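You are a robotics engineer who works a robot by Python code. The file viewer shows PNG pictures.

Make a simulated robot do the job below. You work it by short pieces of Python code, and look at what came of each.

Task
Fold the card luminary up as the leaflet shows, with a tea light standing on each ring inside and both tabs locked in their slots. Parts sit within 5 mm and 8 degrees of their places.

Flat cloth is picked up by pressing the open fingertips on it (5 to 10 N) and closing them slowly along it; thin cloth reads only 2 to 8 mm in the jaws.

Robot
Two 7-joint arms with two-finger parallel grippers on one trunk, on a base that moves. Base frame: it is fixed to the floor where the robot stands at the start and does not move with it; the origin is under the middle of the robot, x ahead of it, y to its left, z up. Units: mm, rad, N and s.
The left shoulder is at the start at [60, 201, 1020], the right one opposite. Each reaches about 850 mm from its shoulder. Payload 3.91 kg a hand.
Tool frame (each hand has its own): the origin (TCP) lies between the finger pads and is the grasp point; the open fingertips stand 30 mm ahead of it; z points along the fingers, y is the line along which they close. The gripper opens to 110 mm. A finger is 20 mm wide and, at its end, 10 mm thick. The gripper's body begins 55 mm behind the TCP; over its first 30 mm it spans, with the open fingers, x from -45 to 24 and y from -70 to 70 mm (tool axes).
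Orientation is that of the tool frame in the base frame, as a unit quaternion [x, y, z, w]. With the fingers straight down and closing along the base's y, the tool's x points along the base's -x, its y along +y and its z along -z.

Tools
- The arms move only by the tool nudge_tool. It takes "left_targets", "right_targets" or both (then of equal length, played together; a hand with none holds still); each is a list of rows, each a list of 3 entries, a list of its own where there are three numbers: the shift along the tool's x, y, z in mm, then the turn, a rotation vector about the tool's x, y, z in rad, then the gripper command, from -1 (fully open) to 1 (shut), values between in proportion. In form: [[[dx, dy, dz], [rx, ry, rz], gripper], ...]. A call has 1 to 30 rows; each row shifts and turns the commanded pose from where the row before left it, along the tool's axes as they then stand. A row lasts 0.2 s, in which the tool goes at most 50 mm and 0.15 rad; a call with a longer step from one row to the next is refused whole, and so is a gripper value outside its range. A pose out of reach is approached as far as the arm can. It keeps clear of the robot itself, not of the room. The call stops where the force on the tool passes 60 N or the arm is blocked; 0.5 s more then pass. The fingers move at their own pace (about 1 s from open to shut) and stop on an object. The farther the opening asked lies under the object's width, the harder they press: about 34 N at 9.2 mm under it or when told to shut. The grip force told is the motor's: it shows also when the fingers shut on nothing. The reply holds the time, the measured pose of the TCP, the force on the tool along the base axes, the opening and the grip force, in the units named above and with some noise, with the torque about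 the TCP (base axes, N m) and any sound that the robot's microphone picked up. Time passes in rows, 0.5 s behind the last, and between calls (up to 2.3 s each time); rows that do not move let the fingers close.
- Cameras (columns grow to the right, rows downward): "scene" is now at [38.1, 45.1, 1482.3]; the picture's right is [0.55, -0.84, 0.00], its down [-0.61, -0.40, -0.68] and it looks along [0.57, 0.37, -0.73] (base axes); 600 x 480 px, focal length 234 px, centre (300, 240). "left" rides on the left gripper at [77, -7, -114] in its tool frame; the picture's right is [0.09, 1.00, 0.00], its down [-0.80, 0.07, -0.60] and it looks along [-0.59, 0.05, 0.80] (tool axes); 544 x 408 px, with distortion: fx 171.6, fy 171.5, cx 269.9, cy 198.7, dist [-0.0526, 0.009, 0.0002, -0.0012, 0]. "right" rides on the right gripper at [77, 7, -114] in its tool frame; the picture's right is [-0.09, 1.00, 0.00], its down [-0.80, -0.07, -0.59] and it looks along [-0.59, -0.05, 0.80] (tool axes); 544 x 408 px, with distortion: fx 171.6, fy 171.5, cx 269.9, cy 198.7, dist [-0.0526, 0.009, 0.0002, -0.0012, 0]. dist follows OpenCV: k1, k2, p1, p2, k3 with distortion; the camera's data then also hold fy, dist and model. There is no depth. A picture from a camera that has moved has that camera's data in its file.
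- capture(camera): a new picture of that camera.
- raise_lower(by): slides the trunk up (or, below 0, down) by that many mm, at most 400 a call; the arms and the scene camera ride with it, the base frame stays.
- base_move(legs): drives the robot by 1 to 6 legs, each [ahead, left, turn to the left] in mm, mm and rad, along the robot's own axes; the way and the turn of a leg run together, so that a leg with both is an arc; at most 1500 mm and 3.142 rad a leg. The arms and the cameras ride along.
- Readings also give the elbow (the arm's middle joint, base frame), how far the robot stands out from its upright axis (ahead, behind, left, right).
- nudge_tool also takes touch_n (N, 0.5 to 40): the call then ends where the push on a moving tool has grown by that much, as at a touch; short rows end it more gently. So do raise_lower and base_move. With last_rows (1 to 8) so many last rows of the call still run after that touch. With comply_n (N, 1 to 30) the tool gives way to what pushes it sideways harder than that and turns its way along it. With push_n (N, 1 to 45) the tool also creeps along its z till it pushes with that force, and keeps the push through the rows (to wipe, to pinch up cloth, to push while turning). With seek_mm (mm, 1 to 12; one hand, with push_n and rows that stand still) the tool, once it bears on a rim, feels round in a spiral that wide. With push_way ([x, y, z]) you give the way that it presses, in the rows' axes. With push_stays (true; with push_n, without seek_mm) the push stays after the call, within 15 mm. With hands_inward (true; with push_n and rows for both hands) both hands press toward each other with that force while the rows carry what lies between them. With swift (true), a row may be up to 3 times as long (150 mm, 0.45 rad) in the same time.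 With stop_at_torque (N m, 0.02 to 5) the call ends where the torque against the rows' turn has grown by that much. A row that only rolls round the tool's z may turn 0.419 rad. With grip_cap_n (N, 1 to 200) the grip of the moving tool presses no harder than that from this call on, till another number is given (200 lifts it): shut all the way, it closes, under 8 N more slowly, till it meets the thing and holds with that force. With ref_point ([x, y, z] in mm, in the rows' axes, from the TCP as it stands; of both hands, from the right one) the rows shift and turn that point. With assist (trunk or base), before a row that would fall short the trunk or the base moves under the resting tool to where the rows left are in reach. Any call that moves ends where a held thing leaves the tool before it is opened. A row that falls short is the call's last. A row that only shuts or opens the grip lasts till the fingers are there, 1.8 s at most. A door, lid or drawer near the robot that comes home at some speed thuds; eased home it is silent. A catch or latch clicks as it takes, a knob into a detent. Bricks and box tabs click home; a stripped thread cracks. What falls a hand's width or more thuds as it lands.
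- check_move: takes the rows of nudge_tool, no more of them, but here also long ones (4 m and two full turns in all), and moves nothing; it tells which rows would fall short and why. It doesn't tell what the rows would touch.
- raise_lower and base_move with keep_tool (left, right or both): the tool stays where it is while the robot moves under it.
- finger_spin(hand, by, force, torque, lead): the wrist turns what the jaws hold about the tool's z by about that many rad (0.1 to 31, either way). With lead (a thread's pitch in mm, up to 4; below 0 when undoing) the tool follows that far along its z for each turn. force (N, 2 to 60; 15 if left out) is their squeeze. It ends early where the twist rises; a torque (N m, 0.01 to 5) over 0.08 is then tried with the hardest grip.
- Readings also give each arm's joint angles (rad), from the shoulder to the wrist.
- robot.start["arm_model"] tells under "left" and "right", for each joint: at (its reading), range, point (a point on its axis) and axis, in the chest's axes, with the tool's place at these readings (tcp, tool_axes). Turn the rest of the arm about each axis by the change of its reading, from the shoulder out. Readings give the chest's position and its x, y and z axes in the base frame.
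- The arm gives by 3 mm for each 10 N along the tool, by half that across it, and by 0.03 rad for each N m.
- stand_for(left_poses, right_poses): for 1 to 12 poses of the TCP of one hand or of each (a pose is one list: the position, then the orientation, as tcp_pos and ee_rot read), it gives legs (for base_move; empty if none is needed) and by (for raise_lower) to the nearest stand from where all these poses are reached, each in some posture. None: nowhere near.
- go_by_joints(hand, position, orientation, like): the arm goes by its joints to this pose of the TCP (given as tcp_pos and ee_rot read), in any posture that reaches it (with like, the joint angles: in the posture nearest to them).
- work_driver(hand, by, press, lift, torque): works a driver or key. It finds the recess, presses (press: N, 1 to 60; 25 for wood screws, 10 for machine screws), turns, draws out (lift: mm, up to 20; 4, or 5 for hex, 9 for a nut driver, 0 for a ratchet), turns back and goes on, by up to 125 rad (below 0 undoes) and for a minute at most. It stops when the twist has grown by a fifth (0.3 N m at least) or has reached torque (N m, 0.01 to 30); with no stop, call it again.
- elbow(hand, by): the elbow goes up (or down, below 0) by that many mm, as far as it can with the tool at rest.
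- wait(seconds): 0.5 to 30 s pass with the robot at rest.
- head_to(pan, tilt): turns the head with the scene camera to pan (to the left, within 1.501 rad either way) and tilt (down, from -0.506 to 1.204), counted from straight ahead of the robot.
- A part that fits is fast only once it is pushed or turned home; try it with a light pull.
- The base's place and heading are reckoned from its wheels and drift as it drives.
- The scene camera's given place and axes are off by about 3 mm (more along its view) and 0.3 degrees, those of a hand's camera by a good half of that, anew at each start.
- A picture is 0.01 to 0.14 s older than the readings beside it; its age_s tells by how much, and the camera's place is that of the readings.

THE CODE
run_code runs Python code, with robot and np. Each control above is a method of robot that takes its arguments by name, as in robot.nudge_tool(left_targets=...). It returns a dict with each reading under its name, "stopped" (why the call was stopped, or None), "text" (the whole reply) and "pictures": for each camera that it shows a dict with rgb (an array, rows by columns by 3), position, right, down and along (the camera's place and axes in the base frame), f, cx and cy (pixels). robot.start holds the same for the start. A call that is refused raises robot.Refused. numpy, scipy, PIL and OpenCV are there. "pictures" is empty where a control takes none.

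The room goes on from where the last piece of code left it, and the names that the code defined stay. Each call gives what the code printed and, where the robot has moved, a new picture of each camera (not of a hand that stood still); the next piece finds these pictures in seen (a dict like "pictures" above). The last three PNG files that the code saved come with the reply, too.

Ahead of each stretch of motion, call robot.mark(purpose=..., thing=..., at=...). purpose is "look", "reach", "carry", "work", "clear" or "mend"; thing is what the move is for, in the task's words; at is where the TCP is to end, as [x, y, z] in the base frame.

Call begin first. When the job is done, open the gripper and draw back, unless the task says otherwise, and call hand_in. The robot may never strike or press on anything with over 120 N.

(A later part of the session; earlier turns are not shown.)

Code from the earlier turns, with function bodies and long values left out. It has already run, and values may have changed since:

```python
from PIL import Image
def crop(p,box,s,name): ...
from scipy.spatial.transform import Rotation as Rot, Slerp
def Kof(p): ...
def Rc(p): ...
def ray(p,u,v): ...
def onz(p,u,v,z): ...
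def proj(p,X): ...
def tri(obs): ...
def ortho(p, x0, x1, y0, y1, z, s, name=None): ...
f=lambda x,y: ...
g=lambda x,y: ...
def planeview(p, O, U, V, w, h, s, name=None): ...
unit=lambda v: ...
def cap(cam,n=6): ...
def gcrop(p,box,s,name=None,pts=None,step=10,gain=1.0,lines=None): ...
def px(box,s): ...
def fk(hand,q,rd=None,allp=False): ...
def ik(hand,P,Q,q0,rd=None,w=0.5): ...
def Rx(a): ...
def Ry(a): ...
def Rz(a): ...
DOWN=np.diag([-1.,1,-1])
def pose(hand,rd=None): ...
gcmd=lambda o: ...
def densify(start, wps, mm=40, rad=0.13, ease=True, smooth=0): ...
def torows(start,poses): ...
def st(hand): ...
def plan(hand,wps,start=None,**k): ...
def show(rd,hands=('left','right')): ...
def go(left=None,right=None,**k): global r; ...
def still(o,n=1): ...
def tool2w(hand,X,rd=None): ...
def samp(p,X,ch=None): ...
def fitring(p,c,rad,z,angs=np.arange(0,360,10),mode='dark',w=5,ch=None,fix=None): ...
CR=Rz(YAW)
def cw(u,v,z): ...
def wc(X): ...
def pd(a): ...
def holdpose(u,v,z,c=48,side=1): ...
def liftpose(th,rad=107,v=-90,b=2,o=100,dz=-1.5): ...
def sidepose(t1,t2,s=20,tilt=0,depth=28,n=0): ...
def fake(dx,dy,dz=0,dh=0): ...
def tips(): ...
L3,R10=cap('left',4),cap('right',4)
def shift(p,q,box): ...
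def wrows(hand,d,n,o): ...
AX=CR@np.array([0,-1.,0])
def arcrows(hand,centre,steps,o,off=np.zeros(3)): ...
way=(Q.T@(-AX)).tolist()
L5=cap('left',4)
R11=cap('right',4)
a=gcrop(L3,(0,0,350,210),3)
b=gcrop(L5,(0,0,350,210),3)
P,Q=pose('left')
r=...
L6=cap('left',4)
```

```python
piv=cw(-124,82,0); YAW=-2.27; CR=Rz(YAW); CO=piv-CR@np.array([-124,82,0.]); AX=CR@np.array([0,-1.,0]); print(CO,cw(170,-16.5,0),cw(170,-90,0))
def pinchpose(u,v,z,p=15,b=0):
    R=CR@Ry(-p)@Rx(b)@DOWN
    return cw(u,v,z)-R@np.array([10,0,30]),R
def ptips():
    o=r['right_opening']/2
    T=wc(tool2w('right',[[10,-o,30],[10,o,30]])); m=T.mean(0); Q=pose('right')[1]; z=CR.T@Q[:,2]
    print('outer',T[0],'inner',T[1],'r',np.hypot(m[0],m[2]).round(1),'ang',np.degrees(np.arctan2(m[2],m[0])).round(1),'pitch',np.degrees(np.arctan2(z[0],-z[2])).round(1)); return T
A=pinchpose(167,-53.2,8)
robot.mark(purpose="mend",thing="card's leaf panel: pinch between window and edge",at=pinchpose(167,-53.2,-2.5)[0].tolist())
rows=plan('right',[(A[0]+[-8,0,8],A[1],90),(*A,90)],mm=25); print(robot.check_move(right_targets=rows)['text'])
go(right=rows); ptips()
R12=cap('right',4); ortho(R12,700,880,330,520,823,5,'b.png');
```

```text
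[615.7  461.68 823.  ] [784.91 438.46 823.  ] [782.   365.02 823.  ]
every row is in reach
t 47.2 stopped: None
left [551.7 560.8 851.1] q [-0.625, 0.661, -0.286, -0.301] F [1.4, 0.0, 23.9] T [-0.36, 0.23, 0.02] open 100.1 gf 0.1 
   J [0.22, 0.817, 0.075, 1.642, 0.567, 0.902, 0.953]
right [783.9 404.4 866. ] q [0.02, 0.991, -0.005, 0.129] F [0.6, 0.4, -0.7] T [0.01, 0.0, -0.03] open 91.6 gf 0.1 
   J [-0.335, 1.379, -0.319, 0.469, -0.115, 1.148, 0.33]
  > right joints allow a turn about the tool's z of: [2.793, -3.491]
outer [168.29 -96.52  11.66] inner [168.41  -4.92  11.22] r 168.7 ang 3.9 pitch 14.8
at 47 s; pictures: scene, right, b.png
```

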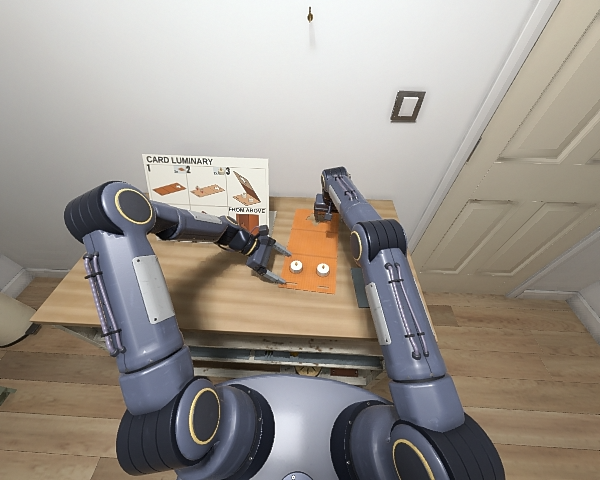

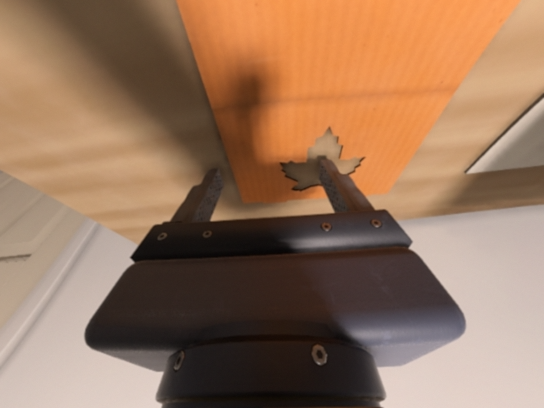

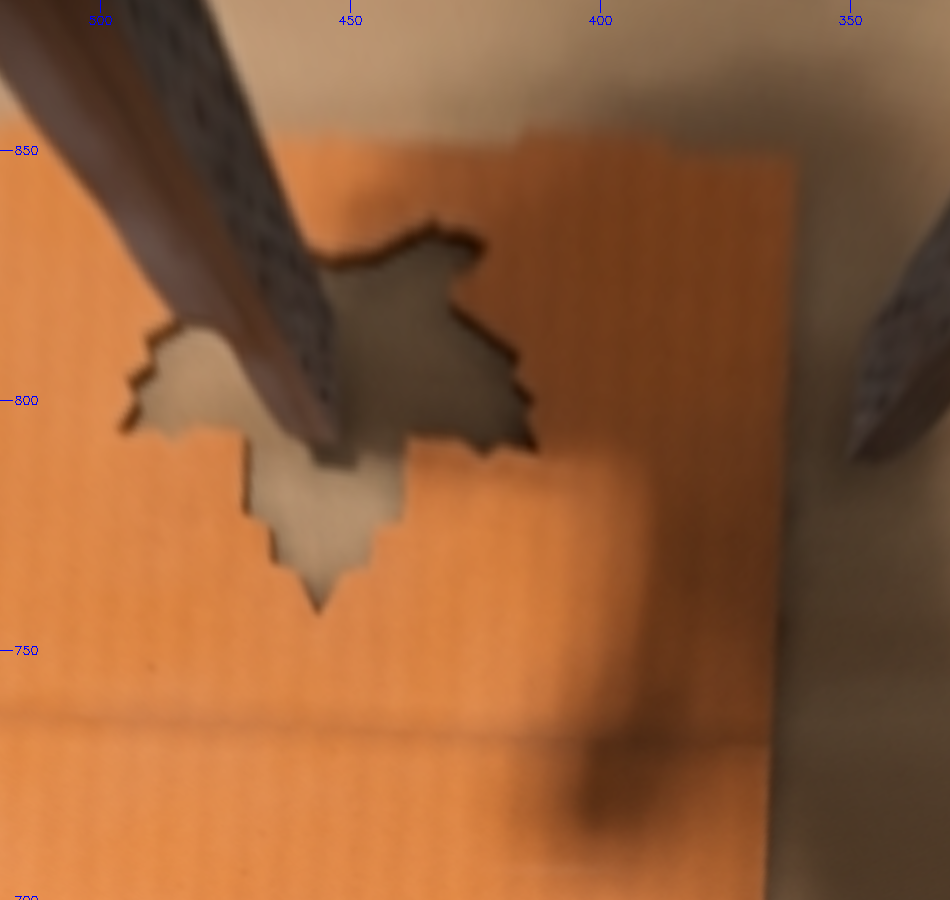

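```python
go(right=plan('right',[(*pinchpose(166.5,-53.3,3),90),(*pinchpose(166.5,-53.3,-5),90)],mm=2,ease=False),touch_n=7); ptips()
r=robot.wait(seconds=0.5); print(r['right_mean force'],r['right_ft_torque']); ptips();
```

```text
t 49.8 stopped: stopped in row 9 (right hand): the force on the tool changed by as much as was asked; the commanded pose now lies on the row's line, as far along as the tool got
left [551.7 560.8 851.1] q [-0.625, 0.661, -0.286, -0.301] F [1.7, -0.2, 24.3] T [-0.38, 0.21, 0.02] open 100.1 gf 0.1 
   J [0.22, 0.817, 0.075, 1.641, 0.567, 0.902, 0.953]
right [779.9 402.1 850.9] q [0.022, 0.991, -0.003, 0.135] F [-0.3, -1.0, 2.6] T [0.1, 0.02, -0.04] open 91.5 gf 0.1 
   J [-0.337, 1.36, -0.321, 0.552, -0.117, 1.073, 0.335]
  > right joints allow a turn about the tool's z of: [2.793, -3.491]
  > stopped in row 9 (right hand): the force on the tool changed by as much as was asked; the commanded pose now lies on the row's line, as far along as the tool got
outer [164.6  -98.77  -3.68] inner [165.04  -7.27  -3.68] r 164.9 ang -1.3 pitch 15.5
[0.52, -0.47, 1.64] [0.03, -0.03, -0.03]
outer [164.6  -98.77  -3.68] inner [165.04  -7.27  -3.68] r 164.9 ang -1.3 pitch 15.5
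at 50 s; pictures: scene, right
```

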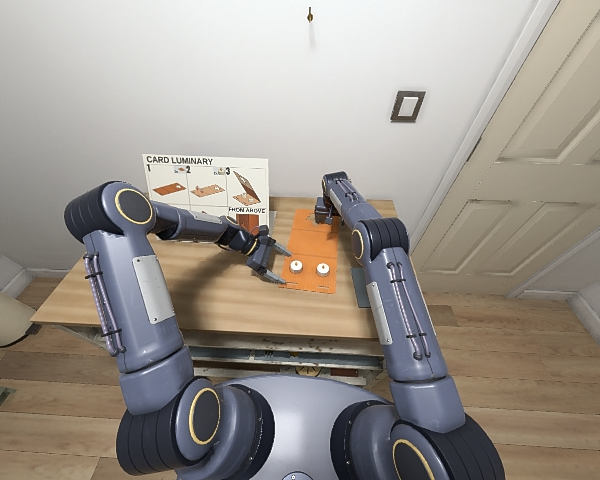

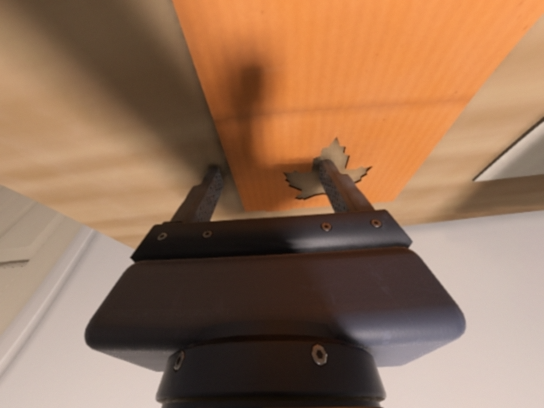

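```python
robot.mark(purpose="work",thing="pinch the card's leaf panel",at=[780,402,850.5])
go(right=wrows('right',[0,0,-0.8],1,90)+still(68,1),grip_cap_n=16); ptips()
R13=cap('right',3);gcrop(R13,(190,120,390,225),8,'b.png',gain=1.6);
```

```text
t 52.1 stopped: None
left [551.6 560.8 851.1] q [-0.625, 0.661, -0.286, -0.301] F [2.0, 0.4, 24.1] T [-0.4, 0.18, 0.07] open 100.0 gf 0.1 
   J [0.22, 0.817, 0.075, 1.641, 0.567, 0.902, 0.953]
right [781.  402.9 850.1] q [0.022, 0.991, -0.004, 0.133] F [0.9, 1.8, 1.0] T [0.05, -0.04, -0.07] open 73.5 gf 16.4 
   J [-0.337, 1.363, -0.319, 0.543, -0.115, 1.082, 0.335]
  > right joints allow a turn about the tool's z of: [2.793, -3.491]
outer [165.58 -88.99  -4.4 ] inner [165.95 -15.49  -4.55] r 165.8 ang -1.5 pitch 15.3
at 52 s; pictures: scene, right, b.png
```

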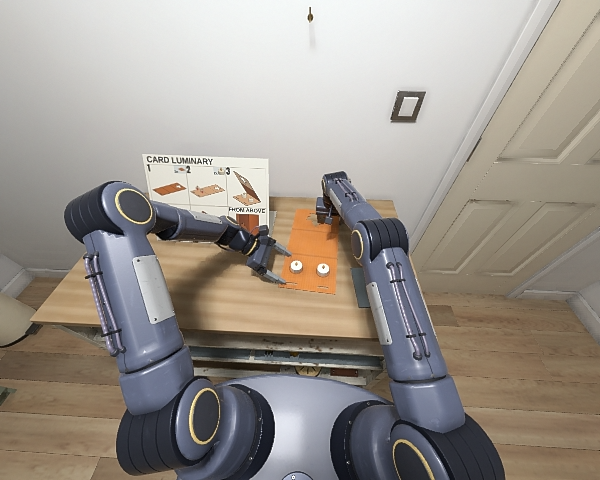

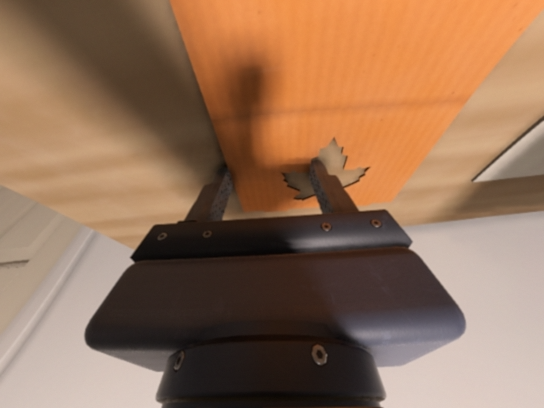

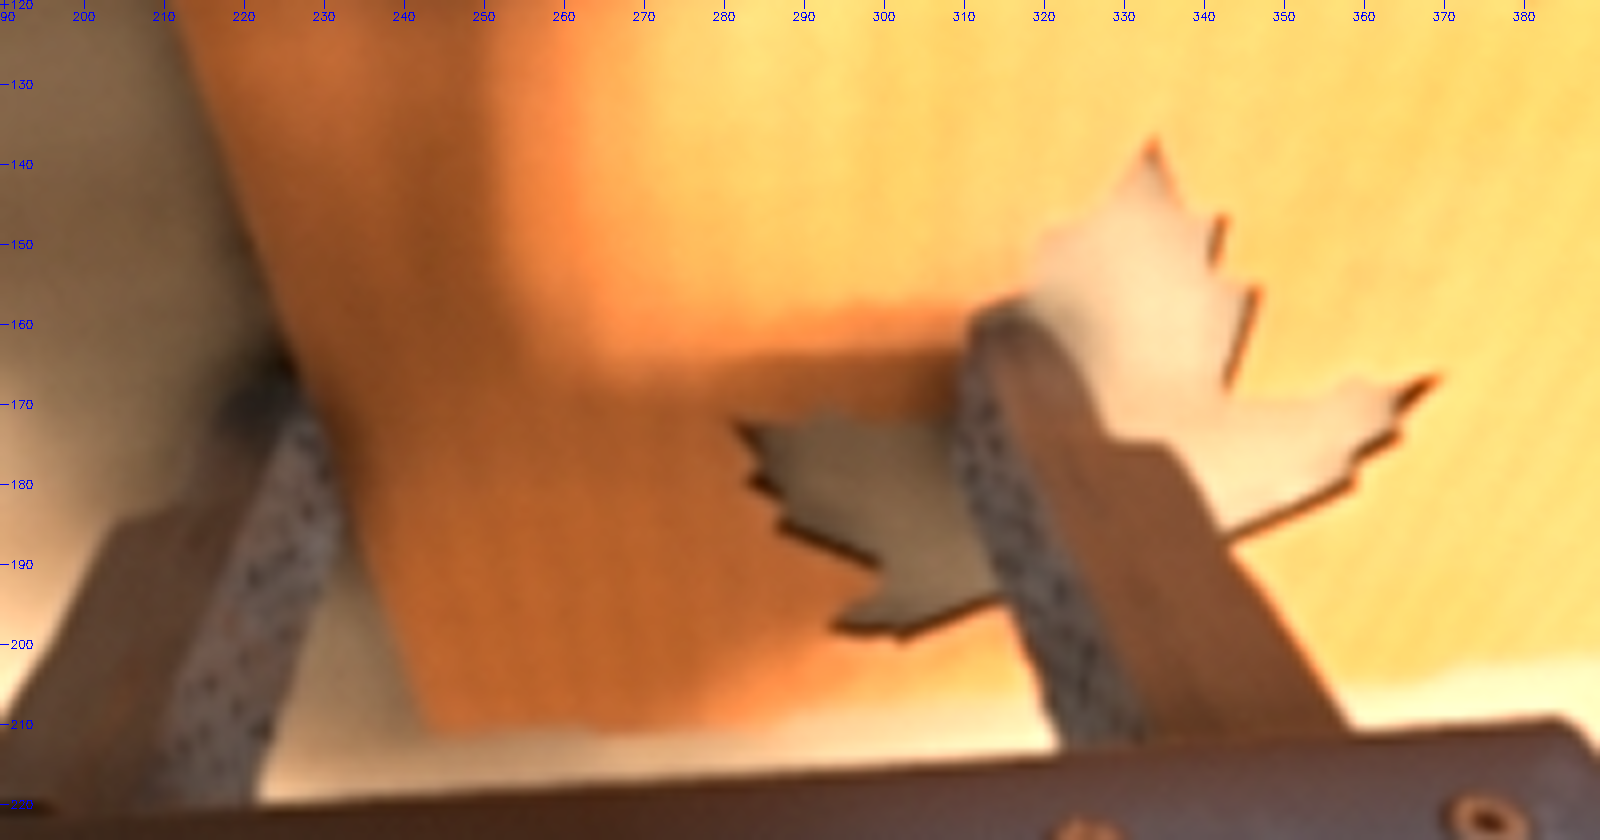

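```python
P,Q=pose('left')
robot.mark(purpose="work",thing="fold the back panel up",at=[740,404,930])
go(left=still(100,3),push_n=9,push_way=(Q.T@[0,0,-1]).tolist(),push_stays=True)
H1=cw(0,0,-1)
print(robot.check_move(right_targets=arcrows('right',H1,[5]*17,68))['text'])
go(right=arcrows('right',H1,[1,2,3,4,4,4,4,4,3,1],68)); ptips()
R14,L7=cap('right',3),cap('left',3);gcrop(R14,(190,120,390,225),8,'b.png',gain=1.3);gcrop(L7,(0,0,350,210),3,'a.png');
```

```text
t 53.2 stopped: None
left [551.3 560.7 851.6] q [-0.627, 0.662, -0.283, -0.297] F [4.5, -0.5, 8.9] T [-0.13, 0.06, 0.05] open 99.2 gf 0.1 
   J [0.211, 0.806, 0.072, 1.651, 0.564, 0.89, 0.962]
right [781.  402.9 850.1] q [0.021, 0.991, -0.003, 0.132] F [-1.1, 2.6, 1.3] T [0.05, -0.02, -0.01] open 73.4 gf 16.7 
   J [-0.339, 1.36, -0.319, 0.55, -0.115, 1.08, 0.335]
  > left_mean force: [3.1, 0.13, 11.87]
  > right_mean force: [-1.48, 1.62, 1.9]
  > left joints allow a turn about the tool's z of: [5.061, -2.269]
every row is in reach
t 55.6 stopped: None
left [549.3 561.5 850.5] q [-0.627, 0.662, -0.285, -0.296] F [3.2, 0.0, 9.6] T [-0.17, -0.08, 0.07] open 99.2 gf 0.0 
   J [0.213, 0.806, 0.073, 1.653, 0.565, 0.887, 0.956]
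right [743.7 402.1 931. ] q [0.02, 0.922, -0.011, 0.385] F [-1.4, 0.9, -3.2] T [-0.17, 0.08, -0.09] open 73.4 gf 15.6 
   J [-0.733, 1.047, -0.681, 1.354, -0.264, 0.248, 0.667]
  > right joints allow a turn about the tool's z of: [3.316, -4.363]
outer [144.35 -91.38  79.98] inner [144.78 -17.99  79.62] r 165.1 ang 28.9 pitch 45.3
at 56 s; pictures: scene, right, b.png, a.png
```

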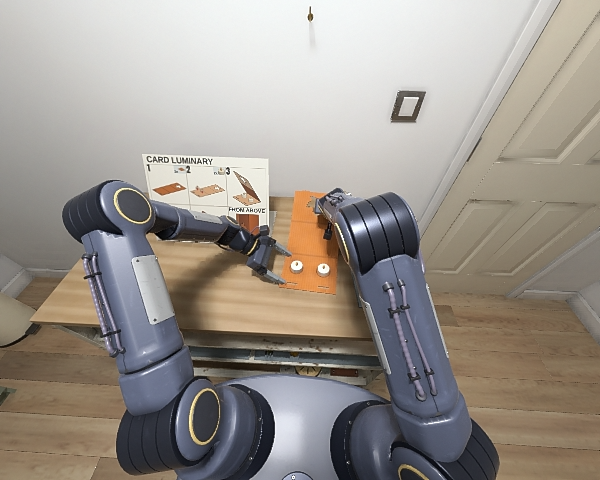

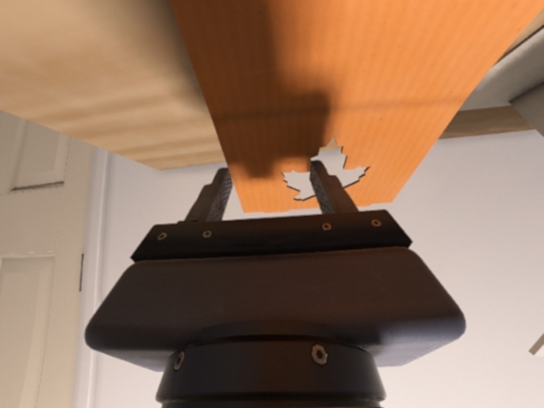

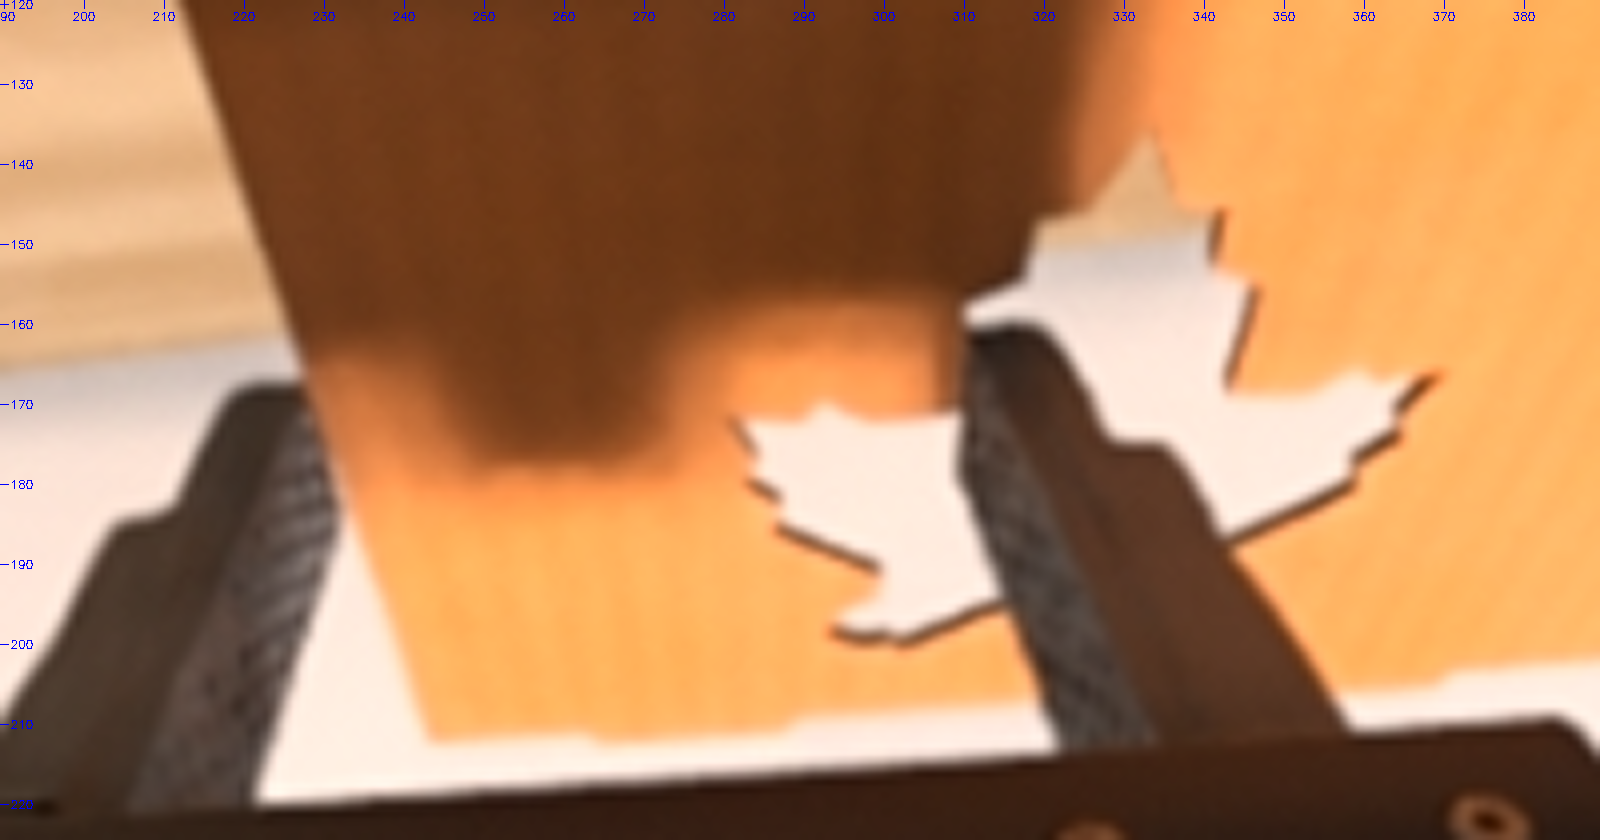

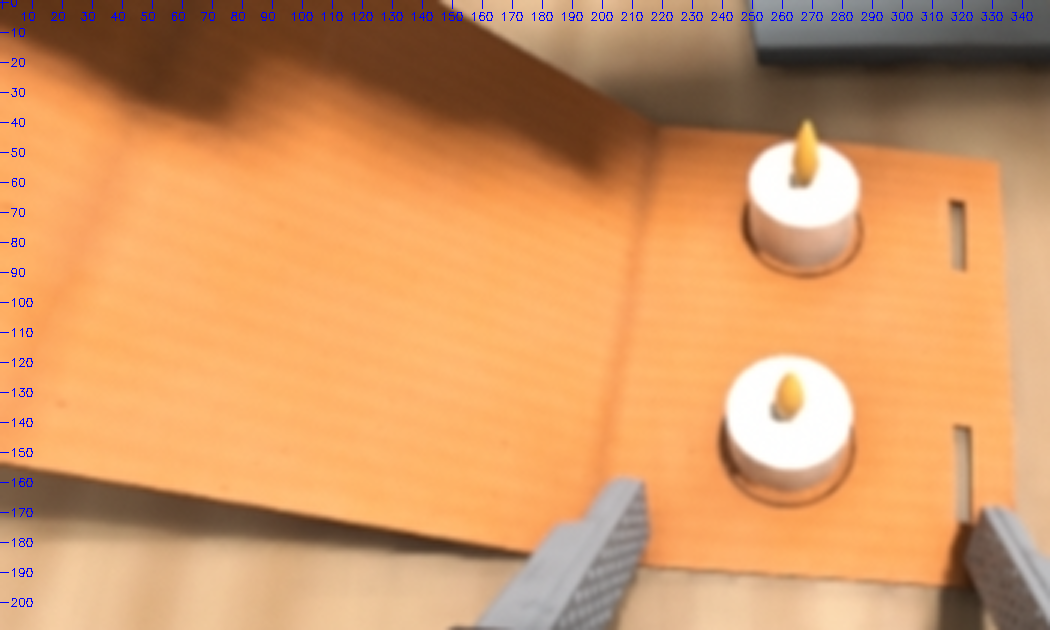

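```python
def moment(hand,C,mean=True):
    F=np.array(r.get(hand+'_mean force',r[hand+'_force']) if mean else r[hand+'_force']); P,Q=pose(hand)
    return round(float((np.cross((P-C)/1000,F)+np.array(r[hand+'_ft_torque']))@AX),3)
robot.mark(purpose="work",thing="fold the back panel up",at=[605,408,990])
go(right=arcrows('right',H1,[1.5,3,4.5,5,5,5,5,5,5,5,4.5,3,1.5],68)+still(68,2)); ptips(); print('moment',moment('right',H1))
R14,L7=cap('right',3),cap('left',3);gcrop(R14,(190,120,390,225),8,'b.png',gain=1.3);gcrop(L7,(0,0,350,210),3,'a.png');
```

```text
t 59.4 stopped: None
left [548.7 562.  849.5] q [-0.627, 0.662, -0.282, -0.298] F [0.3, 0.4, 9.5] T [-0.14, 0.03, -0.02] open 99.9 gf 0.1 
   J [0.213, 0.813, 0.07, 1.648, 0.562, 0.892, 0.96]
right [607.1 406.8 992.2] q [0.017, 0.655, -0.015, 0.756] F [1.4, -2.2, -0.2] T [-0.06, -0.02, -0.01] open 73.1 gf 15.8 
   J [-1.393, 1.607, -1.182, 2.065, 0.745, -0.859, 0.637]
  > left_mean force: [0.32, 0.06, 9.59]
  > right_mean force: [0.85, -1.37, 0.31]
  > right joints allow a turn about the tool's z of: [5.061, 0.0]
outer [ 24.5  -91.86 163.35] inner [ 24.89 -18.76 163.79] r 165.4 ang 81.4 pitch 98.2
moment -0.133
at 59 s; pictures: scene, right, b.png, a.png
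```

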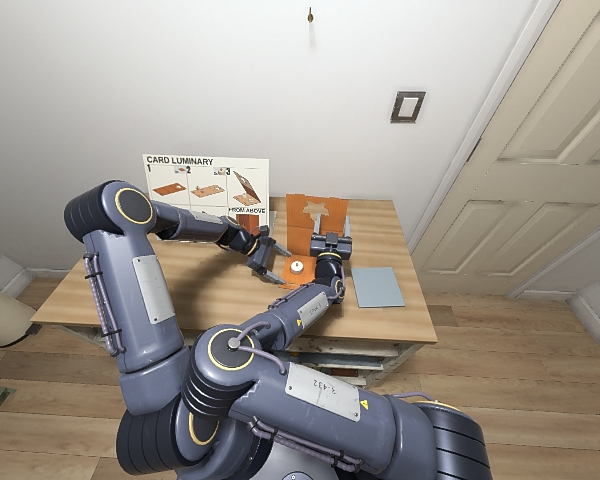

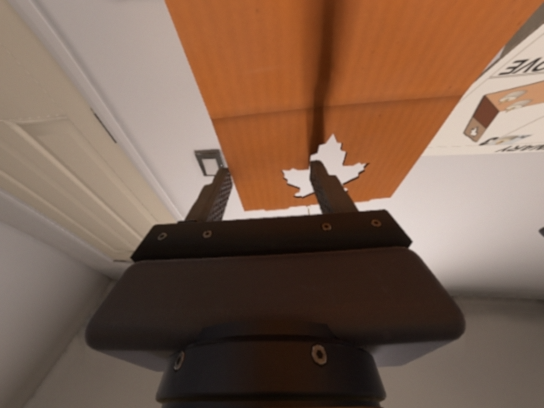

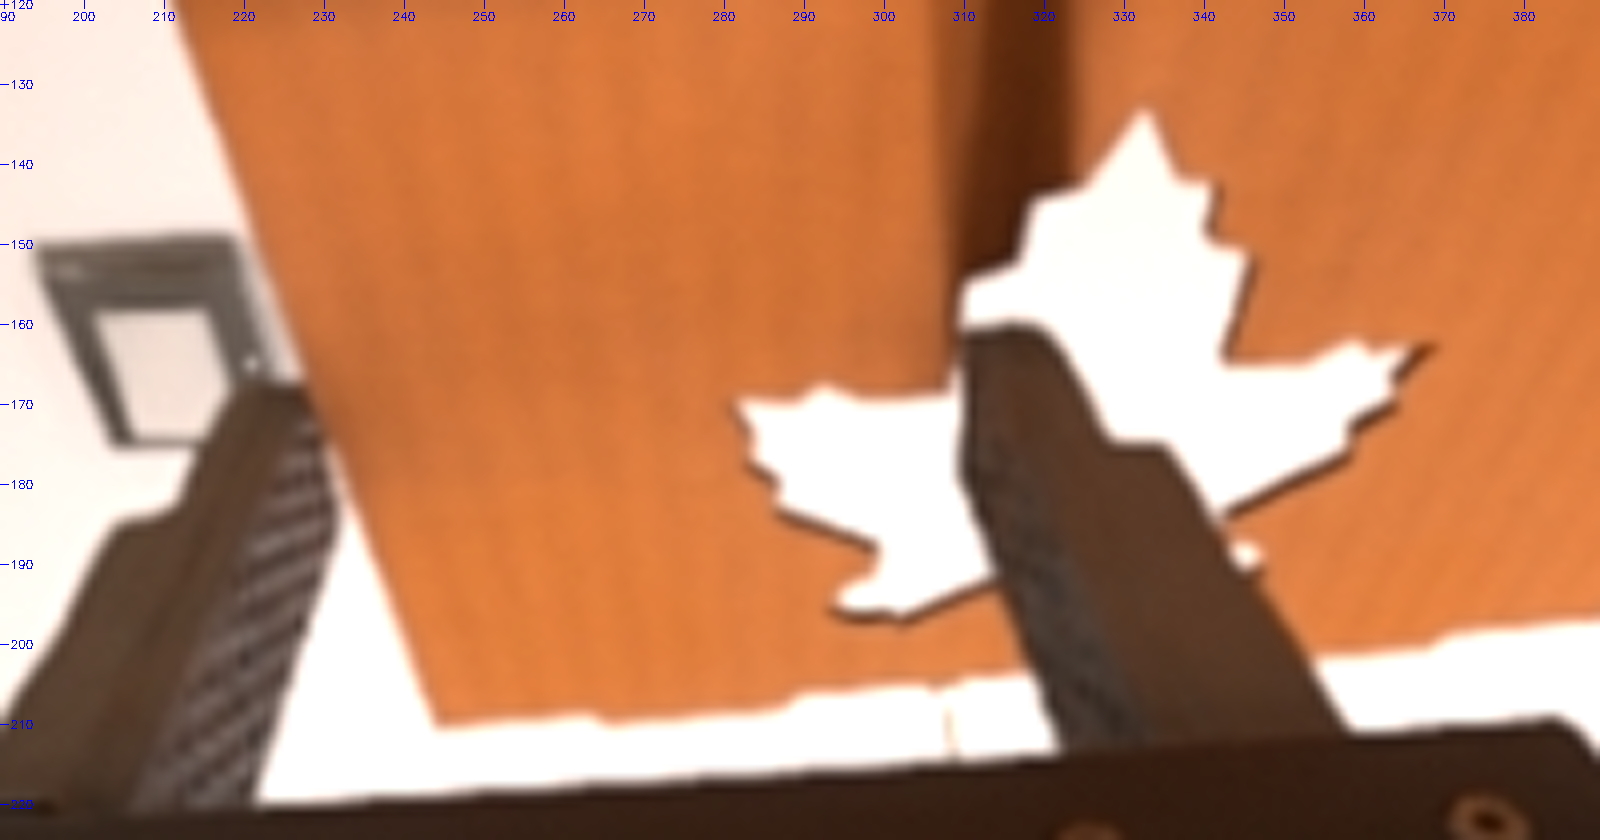

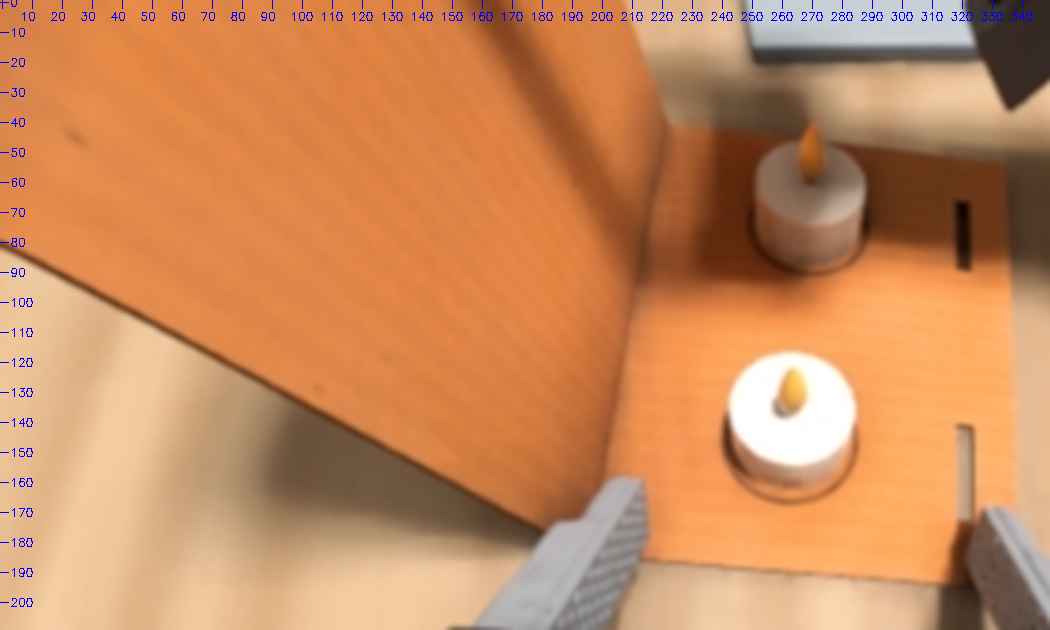

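```python
go(right=arcrows('right',H1,[-3,-5,-5,-3],68)+still(68,3)); ptips(); print('moment',moment('right',H1))
```

```text
t 60.9 stopped: None
left [548.6 562.1 849.5] q [-0.627, 0.662, -0.282, -0.298] F [0.7, 0.2, 9.6] T [-0.13, 0.04, -0.01] open 100.0 gf 0.1 
   J [0.213, 0.812, 0.072, 1.649, 0.562, 0.892, 0.958]
right [652.2 405.5 986.2] q [0.02, 0.753, -0.012, 0.657] F [0.5, -0.2, -2.1] T [0.03, 0.04, -0.03] open 73.1 gf 16.0 
   J [-1.274, 1.365, -1.183, 1.941, 0.412, -0.595, 0.606]
  > left_mean force: [0.17, 0.02, 9.66]
  > right_mean force: [0.74, 0.5, -1.12]
  > right joints allow a turn about the tool's z of: [5.236, -0.873]
outer [ 66.83 -91.3  148.92] inner [ 67.29 -18.21 149.52] r 163.6 ang 65.8 pitch 82.2
moment -0.203
at 61 s; pictures: scene, right
```

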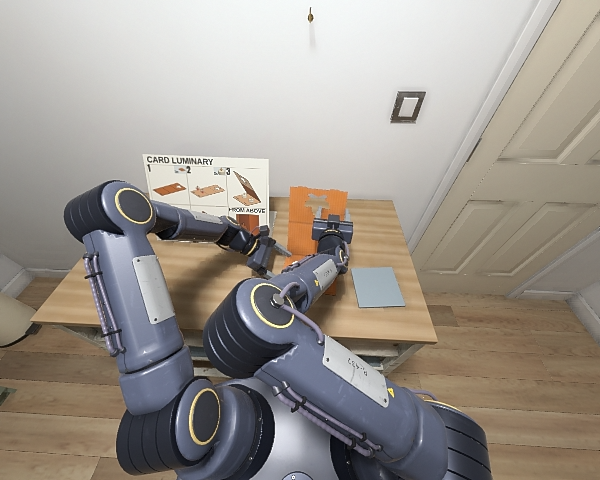

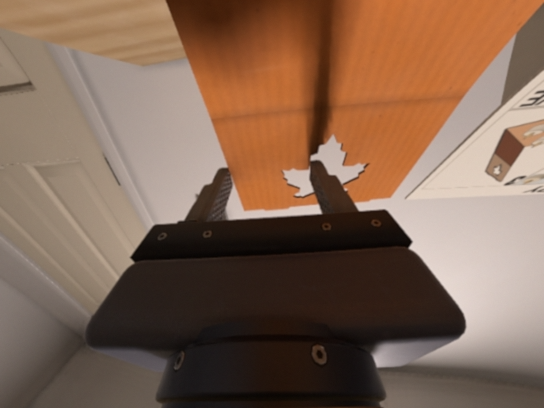

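```python
def meanwait(n=4,dt=0.5):
    global r
    F={'left':[],'right':[]};T={'left':[],'right':[]}
    for i in range(n):
        r=robot.wait(seconds=dt)
        for h in F: F[h].append(r[h+'_mean force']);T[h].append(r[h+'_ft_torque'])
    for h in F:
        print(h,'F',np.mean(F[h],0),'+-',np.std(F[h],0),'T',np.mean(T[h],0).round(3).tolist()); r[h+'_mean force']=np.mean(F[h],0); r[h+'_ft_torque']=np.mean(T[h],0)
meanwait(4); print('moment',moment('right',H1))
R15,L8,S3=cap('right',3),cap('left',3),cap('scene',3)
def cardlines(t1,t2,O=None,Rm=None):
    O=CO if O is None else O; Rm=CR if Rm is None else Rm
    W=lambda p,v:O+Rm@(np.array(p,float)+[0,v,0])
    a=np.zeros(3);b=120*pd(t1);c=b+120*pd(t1+t2);n=np.array([-139,0,0.])
    ls=[[W(p,v) for p in (n,a,b,c)] for v in (-90,90)]+[[W(p,-90),W(p,90)] for p in (n,a,b,c)]
    for v in (-45,45): ls.append([W([-60+22.1*np.cos(t),22.1*np.sin(t),0],v) for t in np.linspace(0,2*np.pi,25)])
    return ls
gcrop(L8,(0,0,380,230),3,'a.png',lines=cardlines(66,2)); gcrop(R15,(130,0,544,230),3,'b.png',lines=cardlines(66,2));
```

```text
left F [0.27 0.01 9.31] +- [0.17 0.19 0.27] T [-0.155, 0.048, -0.02]
right F [-0.19  1.01 -1.54] +- [0.43 0.16 0.3 ] T [0.055, 0.058, -0.023]
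moment -0.081
Traceback (most recent call last):
  File "code38", line 19, in <module>
    gcrop(L8,(0,0,380,230),3,'a.png',lines=cardlines(66,2)); gcrop(R15,(130,0,544,230),3,'b.png',lines=cardlines(66,2));
    ~~~~~^^^^^^^^^^^^^^^^^^^^^^^^^^^^^^^^^^^^^^^^^^^^^^^^^^
  File "code8", line 17, in gcrop
    for u,v in proj(p,np.linspace(a_,b_,n)): cv2.circle(im,T(u,v),1,(0,255,0),-1)
                                             ~~~~~~~~~~^^^^^^^^^^^^^^^^^^^^^^^^^^
cv2.error: OpenCV(4.12.0) :-1: error: (-5:Bad argument) in function 'circle'
> Overload resolution failed:
>  - Can't parse 'center'. Sequence item with index 0 has a wrong type
>  - Can't parse 'center'. Sequence item with index 0 has a wrong type
at 63 s; pictures: scene
```

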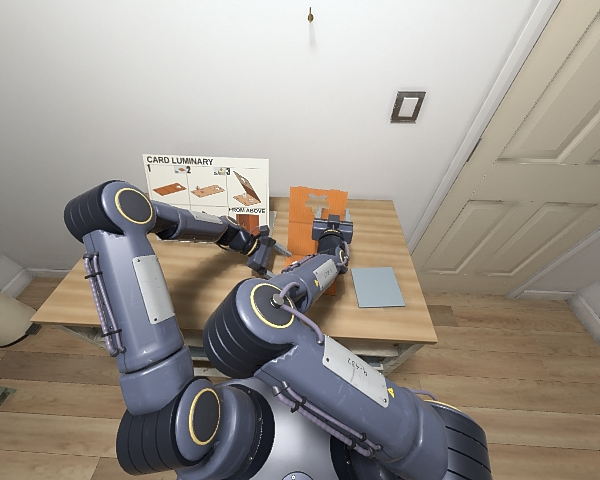

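```python
_proj=proj
def proj(p,X):
    uv=_proj(p,X); X=np.atleast_2d(np.array(X,float)); c=(X-np.array(p['position']))@Rc(p)
    uv[(np.hypot(c[:,0],c[:,1])>2.6*c[:,2])]=-1e4
    return uv
go(right=arcrows('right',H1,[-3,-4,-4,-3],68)+still(68,5)); ptips(); print('moment',moment('right',H1))
R15,L8=cap('right',3),cap('left',3)
gcrop(L8,(0,0,380,230),3,'a.png',lines=cardlines(53,0)); gcrop(R15,(130,0,544,230),3,'b.png',lines=cardlines(53,0));
```

```text
t 64.8 stopped: None
left [548.6 562.  849.5] q [-0.627, 0.662, -0.282, -0.298] F [-0.5, 0.0, 9.4] T [-0.16, 0.01, 0.0] open 100.0 gf 0.1 
   J [0.213, 0.812, 0.072, 1.649, 0.562, 0.892, 0.958]
right [691.7 403.7 972.3] q [0.023, 0.826, -0.012, 0.563] F [-0.5, 0.5, -0.8] T [0.04, 0.0, -0.07] open 73.1 gf 15.7 
   J [-1.127, 1.203, -1.096, 1.759, 0.211, -0.311, 0.562]
  > left_mean force: [0.29, -0.24, 9.6]
  > right_mean force: [-0.12, 0.5, -1.09]
  > right joints allow a turn about the tool's z of: [5.411, -5.411]
outer [102.06 -91.64 128.8 ] inner [102.93 -18.54 129.24] r 164.8 ang 51.5 pitch 68.5
moment -0.066
at 65 s; pictures: scene, right, a.png, b.png
```

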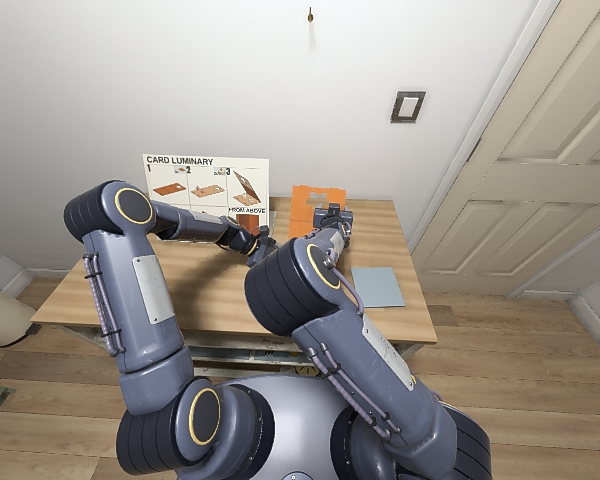

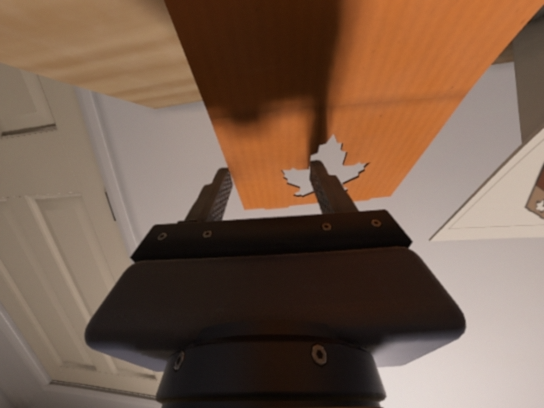

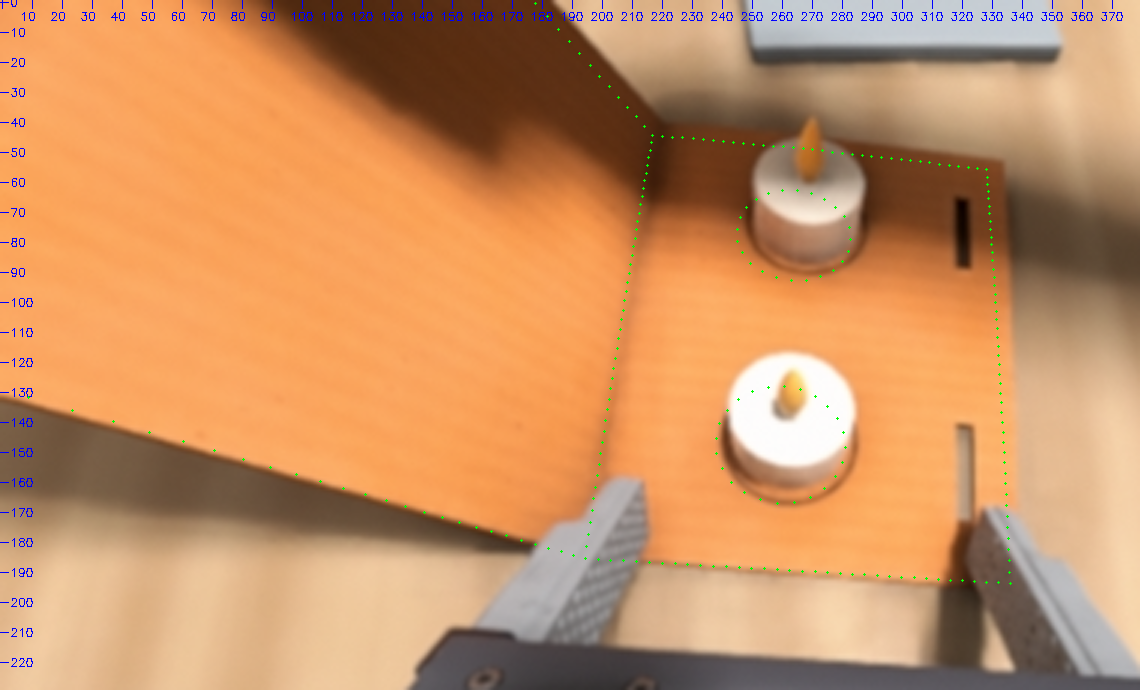

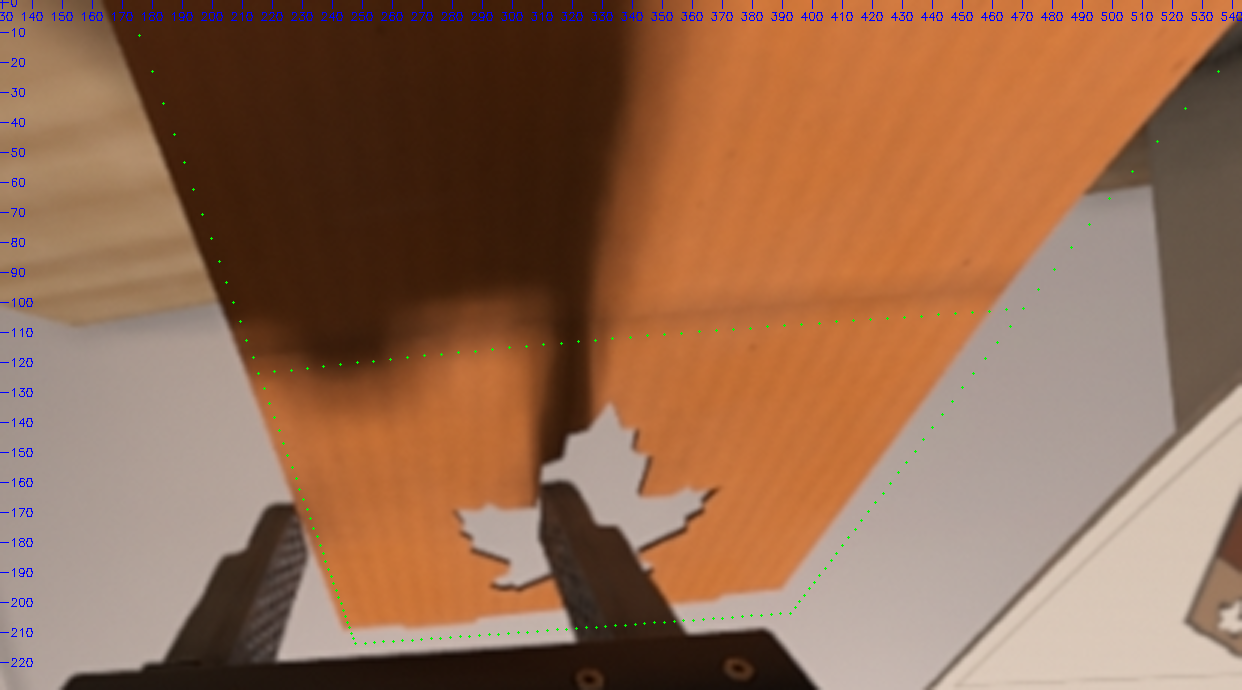

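```python
meanwait(4,2.0); T=ptips().mean(0); a=np.arctan2(T[2],T[0]); F=CR.T@r['right_mean force']
print('tangential',F@[-np.sin(a),0,np.cos(a)],'moment',moment('right',H1))
```

```text
left F [ 0.21 -0.12  9.56] +- [0.13 0.14 0.05] T [-0.148, 0.032, 0.003]
right F [-0.32  0.47 -1.04] +- [0.1  0.16 0.18] T [0.045, 0.02, -0.032]
outer [101.97 -91.74 128.9 ] inner [102.84 -18.65 129.34] r 164.8 ang 51.6 pitch 68.5
tangential -0.38807077502845444 moment -0.053
at 73 s; pictures: scene
```

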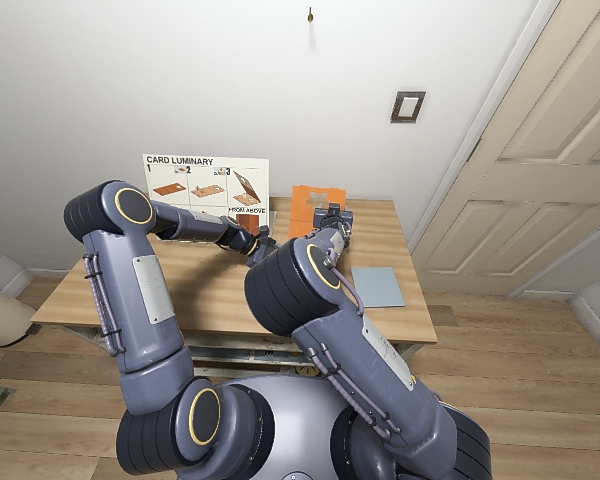

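```python
import itertools
def boxpts(x,y,z,n=3): return np.array(list(itertools.product(np.linspace(*x,n),np.linspace(*y,n),np.linspace(*z,n))))
def handpts(o,sy=7):
    fing=np.vstack([boxpts((-10,10),(s*o/2,s*(o/2+10)),(5,30)) for s in(1,-1)]+[boxpts((-11,11),(s*o/2,s*(o/2+18)),(-55,5)) for s in(1,-1)])
    body=np.vstack([boxpts((-45,24),(-70,70),(-85,-55)),boxpts((-45,30),(-66,66),(-115,-85))])
    t=np.linspace(0,2*np.pi,13)
    wr=np.vstack([np.c_[50*np.cos(t),50*np.sin(t),np.full(13,z)] for z in(-120,-180,-255)])
    al=np.array([-.59,0,.8]);dn=np.array([-.8,0,-.59])
    cam=np.array([np.array([77,sy,-114])+a*al+b*dn+[0,c,0] for a in(3,-26) for b in(-23,23) for c in(-23,23)])
    return dict(fing=fing,body=body,wr=wr,cam=cam)
def clear(P,R,o):
    out={}
    for k,v in handpts(o).items():
        X=v@R.T+P; fl=np.where((X[:,0]<600)&(X[:,1]<330)&(X[:,1]>165),827,821); out[k]=int((X[:,2]-fl).min())
    return out
def fork(t1,t2,s,b,tilt,o,d,n=0,dv=0):
    M=Ry(-(t1+t2)); R=CR@M@Rz(-tilt)@Rx(b)@DOWN
    C=cw(*(120*pd(t1)+M@np.array([s,-90+dv,-2+n])))
    return C-R@np.array([0,-o/2,30-d]),R
YAW=-3.0; CR=Rz(YAW); CO=np.array([612.0,458.5,823.0]); AX=CR@np.array([0,-1.,0])
for a in ((28,0,22,55,-30,50,15),(28,0,22,45,-40,50,15),(28,0,22,55,-40,50,15),(28,0,22,45,-30,50,15),(28,0,-15,50,-30,50,15),(45,3,22,62,-30,40,18),(60,5,22,75,-22,30,22),(75,6,22,85,-15,25,25),(90,8,22,90,-10,20,28),(115,10,22,90,-5,20,28),(118,30,22,90,5,20,28),(118,30,22,90,10,2,28),(120,0,22,90,0,2,28),(110,20,22,90,0,2,28),(120,20,22,90,5,2,28),(120,120,22,90,0,2,28),(120,120,22,90,5,2,28),(120,120,22,90,10,2,28),(120,120,16,90,0,2,28)):
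    P,R=fork(*a); q,e,_=ik('right',P,R,np.array([-0.2,1.1,-0.4,1.1,-1.6,-1.2,1.0])); print(a,P,q,round(e,1),clear(P,R,a[5]))
```

```text
(28, 0, 22, 55, -30, 50, 15) [718.99 364.55 913.1 ] [-0.2   1.26 -0.77  0.68 -1.99 -1.56  2.17] 0.0 {'fing': 46, 'body': 79, 'wr': 140, 'cam': 113}
(28, 0, 22, 45, -40, 50, 15) [716.45 368.33 910.74] [-0.31  1.26 -0.89  0.71 -2.09 -1.51  2.1 ] 0.0 {'fing': 46, 'body': 98, 'wr': 163, 'cam': 131}
(28, 0, 22, 55, -40, 50, 15) [718.72 364.36 912.96] [-0.16  1.35 -0.81  0.43 -2.04 -1.71  2.2 ] 0.0 {'fing': 46, 'body': 86, 'wr': 149, 'cam': 123}
(28, 0, 22, 45, -30, 50, 15) [717.38 368.99 911.21] [-0.34  1.2  -0.86  0.86 -2.02 -1.39  2.13] 0.0 {'fing': 46, 'body': 91, 'wr': 155, 'cam': 122}
(28, 0, -15, 50, -30, 50, 15) [685.5  368.5  894.88] [-0.34  1.16 -0.81  1.02 -2.   -1.39  2.01] 0.0 {'fing': 28, 'body': 68, 'wr': 130, 'cam': 100}
(45, 3, 22, 62, -30, 40, 18) [691.27 363.18 938.9 ] [-0.3   1.05 -0.73  1.08 -1.95 -1.36  1.72] 0.0 {'fing': 79, 'body': 108, 'wr': 156, 'cam': 113}
(60, 5, 22, 75, -22, 30, 22) [663.74 362.1  954.32] [-0.21  0.95 -0.57  1.27 -1.85 -1.37  1.35] 0.0 {'fing': 103, 'body': 114, 'wr': 141, 'cam': 88}
(75, 6, 22, 85, -15, 25, 25) [630.96 363.62 963.34] [-0.13  0.91 -0.47  1.39 -1.8  -1.45  0.98] 0.0 {'fing': 121, 'body': 124, 'wr': 126, 'cam': 67}
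(90, 8, 22, 90, -10, 20, 28) [596.17 367.23 964.02] [-0.09  0.87 -0.41  1.53 -1.78 -1.48  0.58] 0.0 {'fing': 125, 'body': 113, 'wr': 108, 'cam': 45}
(115, 10, 22, 90, -5, 20, 28) [537.3  370.3  945.33] [-0.02  0.84 -0.35  1.78 -1.74 -1.49 -0.12] 0.0 {'fing': 97, 'body': 62, 'wr': 77, 'cam': 19}
(118, 30, 22, 90, 5, 20, 28) [528.21 370.77 933.74] [ 0.08  0.93 -0.24  1.69 -1.84 -1.59 -0.54] 0.0 {'fing': 74, 'body': 29, 'wr': 48, 'cam': 23}
(118, 30, 22, 90, 10, 2, 28) [533.12 370.54 941.28] [ 0.1   0.97 -0.21  1.6  -1.88 -1.66 -0.49] 0.0 {'fing': 87, 'body': 32, 'wr': 47, 'cam': 25}
(120, 0, 22, 90, 0, 2, 28) [537.15 370.3  946.48] [ 0.01  0.88 -0.32  1.73 -1.76 -1.56 -0.03] 0.0 {'fing': 100, 'body': 60, 'wr': 69, 'cam': 8}
(110, 20, 22, 90, 0, 2, 28) [552.84 369.47 953.26] [ 0.01  0.89 -0.31  1.67 -1.76 -1.56 -0.15] 0.0 {'fing': 105, 'body': 60, 'wr': 77, 'cam': 22}
(120, 20, 22, 90, 5, 2, 28) [531.21 370.62 941.72] [ 0.07  0.92 -0.26  1.68 -1.82 -1.61 -0.39] 0.0 {'fing': 90, 'body': 38, 'wr': 55, 'cam': 14}
(120, 120, 22, 90, 0, 2, 28) [535.42 370.39 908.37] [ 0.21  0.95 -0.09  1.7  -1.88 -1.42 -2.17] 0.0 {'fing': 62, 'body': 7, 'wr': 31, 'cam': 115}
(120, 120, 22, 90, 5, 2, 28) [535.5  370.39 908.52] [ 0.22  0.92 -0.06  1.68 -1.97 -1.36 -2.09] 0.0 {'fing': 66, 'body': 11, 'wr': 40, 'cam': 124}
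(120, 120, 22, 90, 10, 2, 28) [535.59 370.41 908.67] [ 0.22  0.9  -0.02  1.66 -2.06 -1.31 -2.02] 0.0 {'fing': 68, 'body': 16, 'wr': 50, 'cam': 133}
(120, 120, 16, 90, 0, 2, 28) [538.41 370.23 913.57] [ 0.2   0.94 -0.1   1.69 -1.87 -1.43 -2.15] 0.0 {'fing': 67, 'body': 12, 'wr': 36, 'cam': 120}
at 73 s; pictures: none, as the robot has not moved
```

```python
P,Q=pose('right'); T=tool2w('right',[8,0,30])[0]; H1=cw(0,0,-1)
def rotabout(X,a,C=None):
    C=H1 if C is None else C; return C+Rot.from_rotvec(AX*np.radians(a)).apply(X-C)
W1=[(P+rotabout(T,-a)-T,Q,68) for a in (2,6,10,14,17,18)]
Pe=W1[-1][0]
W2=[(Pe-Q[:,2]*14+[0,0,12],Q,90)]
W3=[(*fork(28,0,22,50,-30,50,15,n=-10,dv=-35),50)]+[(*fork(*a),a[5]) for a in ((28,0,22,50,-30,50,15),(45,3,22,62,-30,40,18),(60,5,22,75,-22,30,22),(90,8,22,90,-10,20,28),(118,10,22,90,-5,20,28),(118,30,22,90,10,20,28),(118,75,22,90,10,2,28),(120,120,22,90,10,2,28))]
print(robot.check_move(right_targets=torows((P,Q),W1+W2+W3))['text'])
go(right=torows((P,Q),W1)+still(68,2)); ptips(); print('moment',moment('right',H1))
robot.mark(purpose="clear",thing="card's leaf panel",at=W2[0][0].tolist())
go(right=still(88,1))
R15,L8=cap('right',3),cap('left',3)
gcrop(L8,(0,0,380,230),3,'a.png',lines=cardlines(30,0));
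```

```text
right hand would fall short: row 16 (row 16: joint 2, 7 at its end (1 is at the shoulder); short by 14.0 mm and 0.646 rad; another posture of the arm reaches the last pose; with assist the robot looks for a place from which the rows are in reach)
t 74.5 stopped: None
left [548.7 561.8 849.4] q [-0.627, 0.663, -0.281, -0.298] F [0.8, -0.6, 8.4] T [-0.11, 0.06, -0.01] open 100.0 gf 0.1 
   J [0.213, 0.812, 0.072, 1.649, 0.562, 0.892, 0.958]
right [726.2 402.6 932.9] q [0.02, 0.827, -0.01, 0.562] F [1.0, -0.9, 0.4] T [0.05, -0.03, 0.02] open 73.1 gf 16.1 
   J [-1.002, 1.304, -1.045, 1.634, 0.229, -0.342, 0.572]
  > left_mean force: [-0.03, 0.48, 9.99]
  > right_mean force: [1.58, -1.82, 1.49]
  > right joints allow a turn about the tool's z of: [5.236, -5.411]
outer [141.47 -86.08  89.34] inner [140.88 -12.98  89.77] r 167.2 ang 32.4 pitch 68.4
moment 0.016
t 75.3 stopped: None
left [548.6 562.  849.4] q [-0.627, 0.663, -0.281, -0.298] F [1.4, 0.2, 9.8] T [-0.18, 0.07, 0.03] open 99.9 gf 0.0 
   J [0.213, 0.812, 0.072, 1.649, 0.564, 0.892, 0.958]
right [726.5 403.5 933.7] q [0.019, 0.827, -0.01, 0.562] F [0.3, 0.0, -0.1] T [0.02, -0.03, 0.03] open 88.1 gf 0.0 
   J [-1.005, 1.304, -1.045, 1.635, 0.23, -0.342, 0.572]
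  > left_mean force: [0.25, -0.19, 9.43]
  > right_mean force: [0.96, -1.23, 0.38]
  > right joints allow a turn about the tool's z of: [5.236, -5.411]
at 75 s; pictures: scene, right, a.png
```

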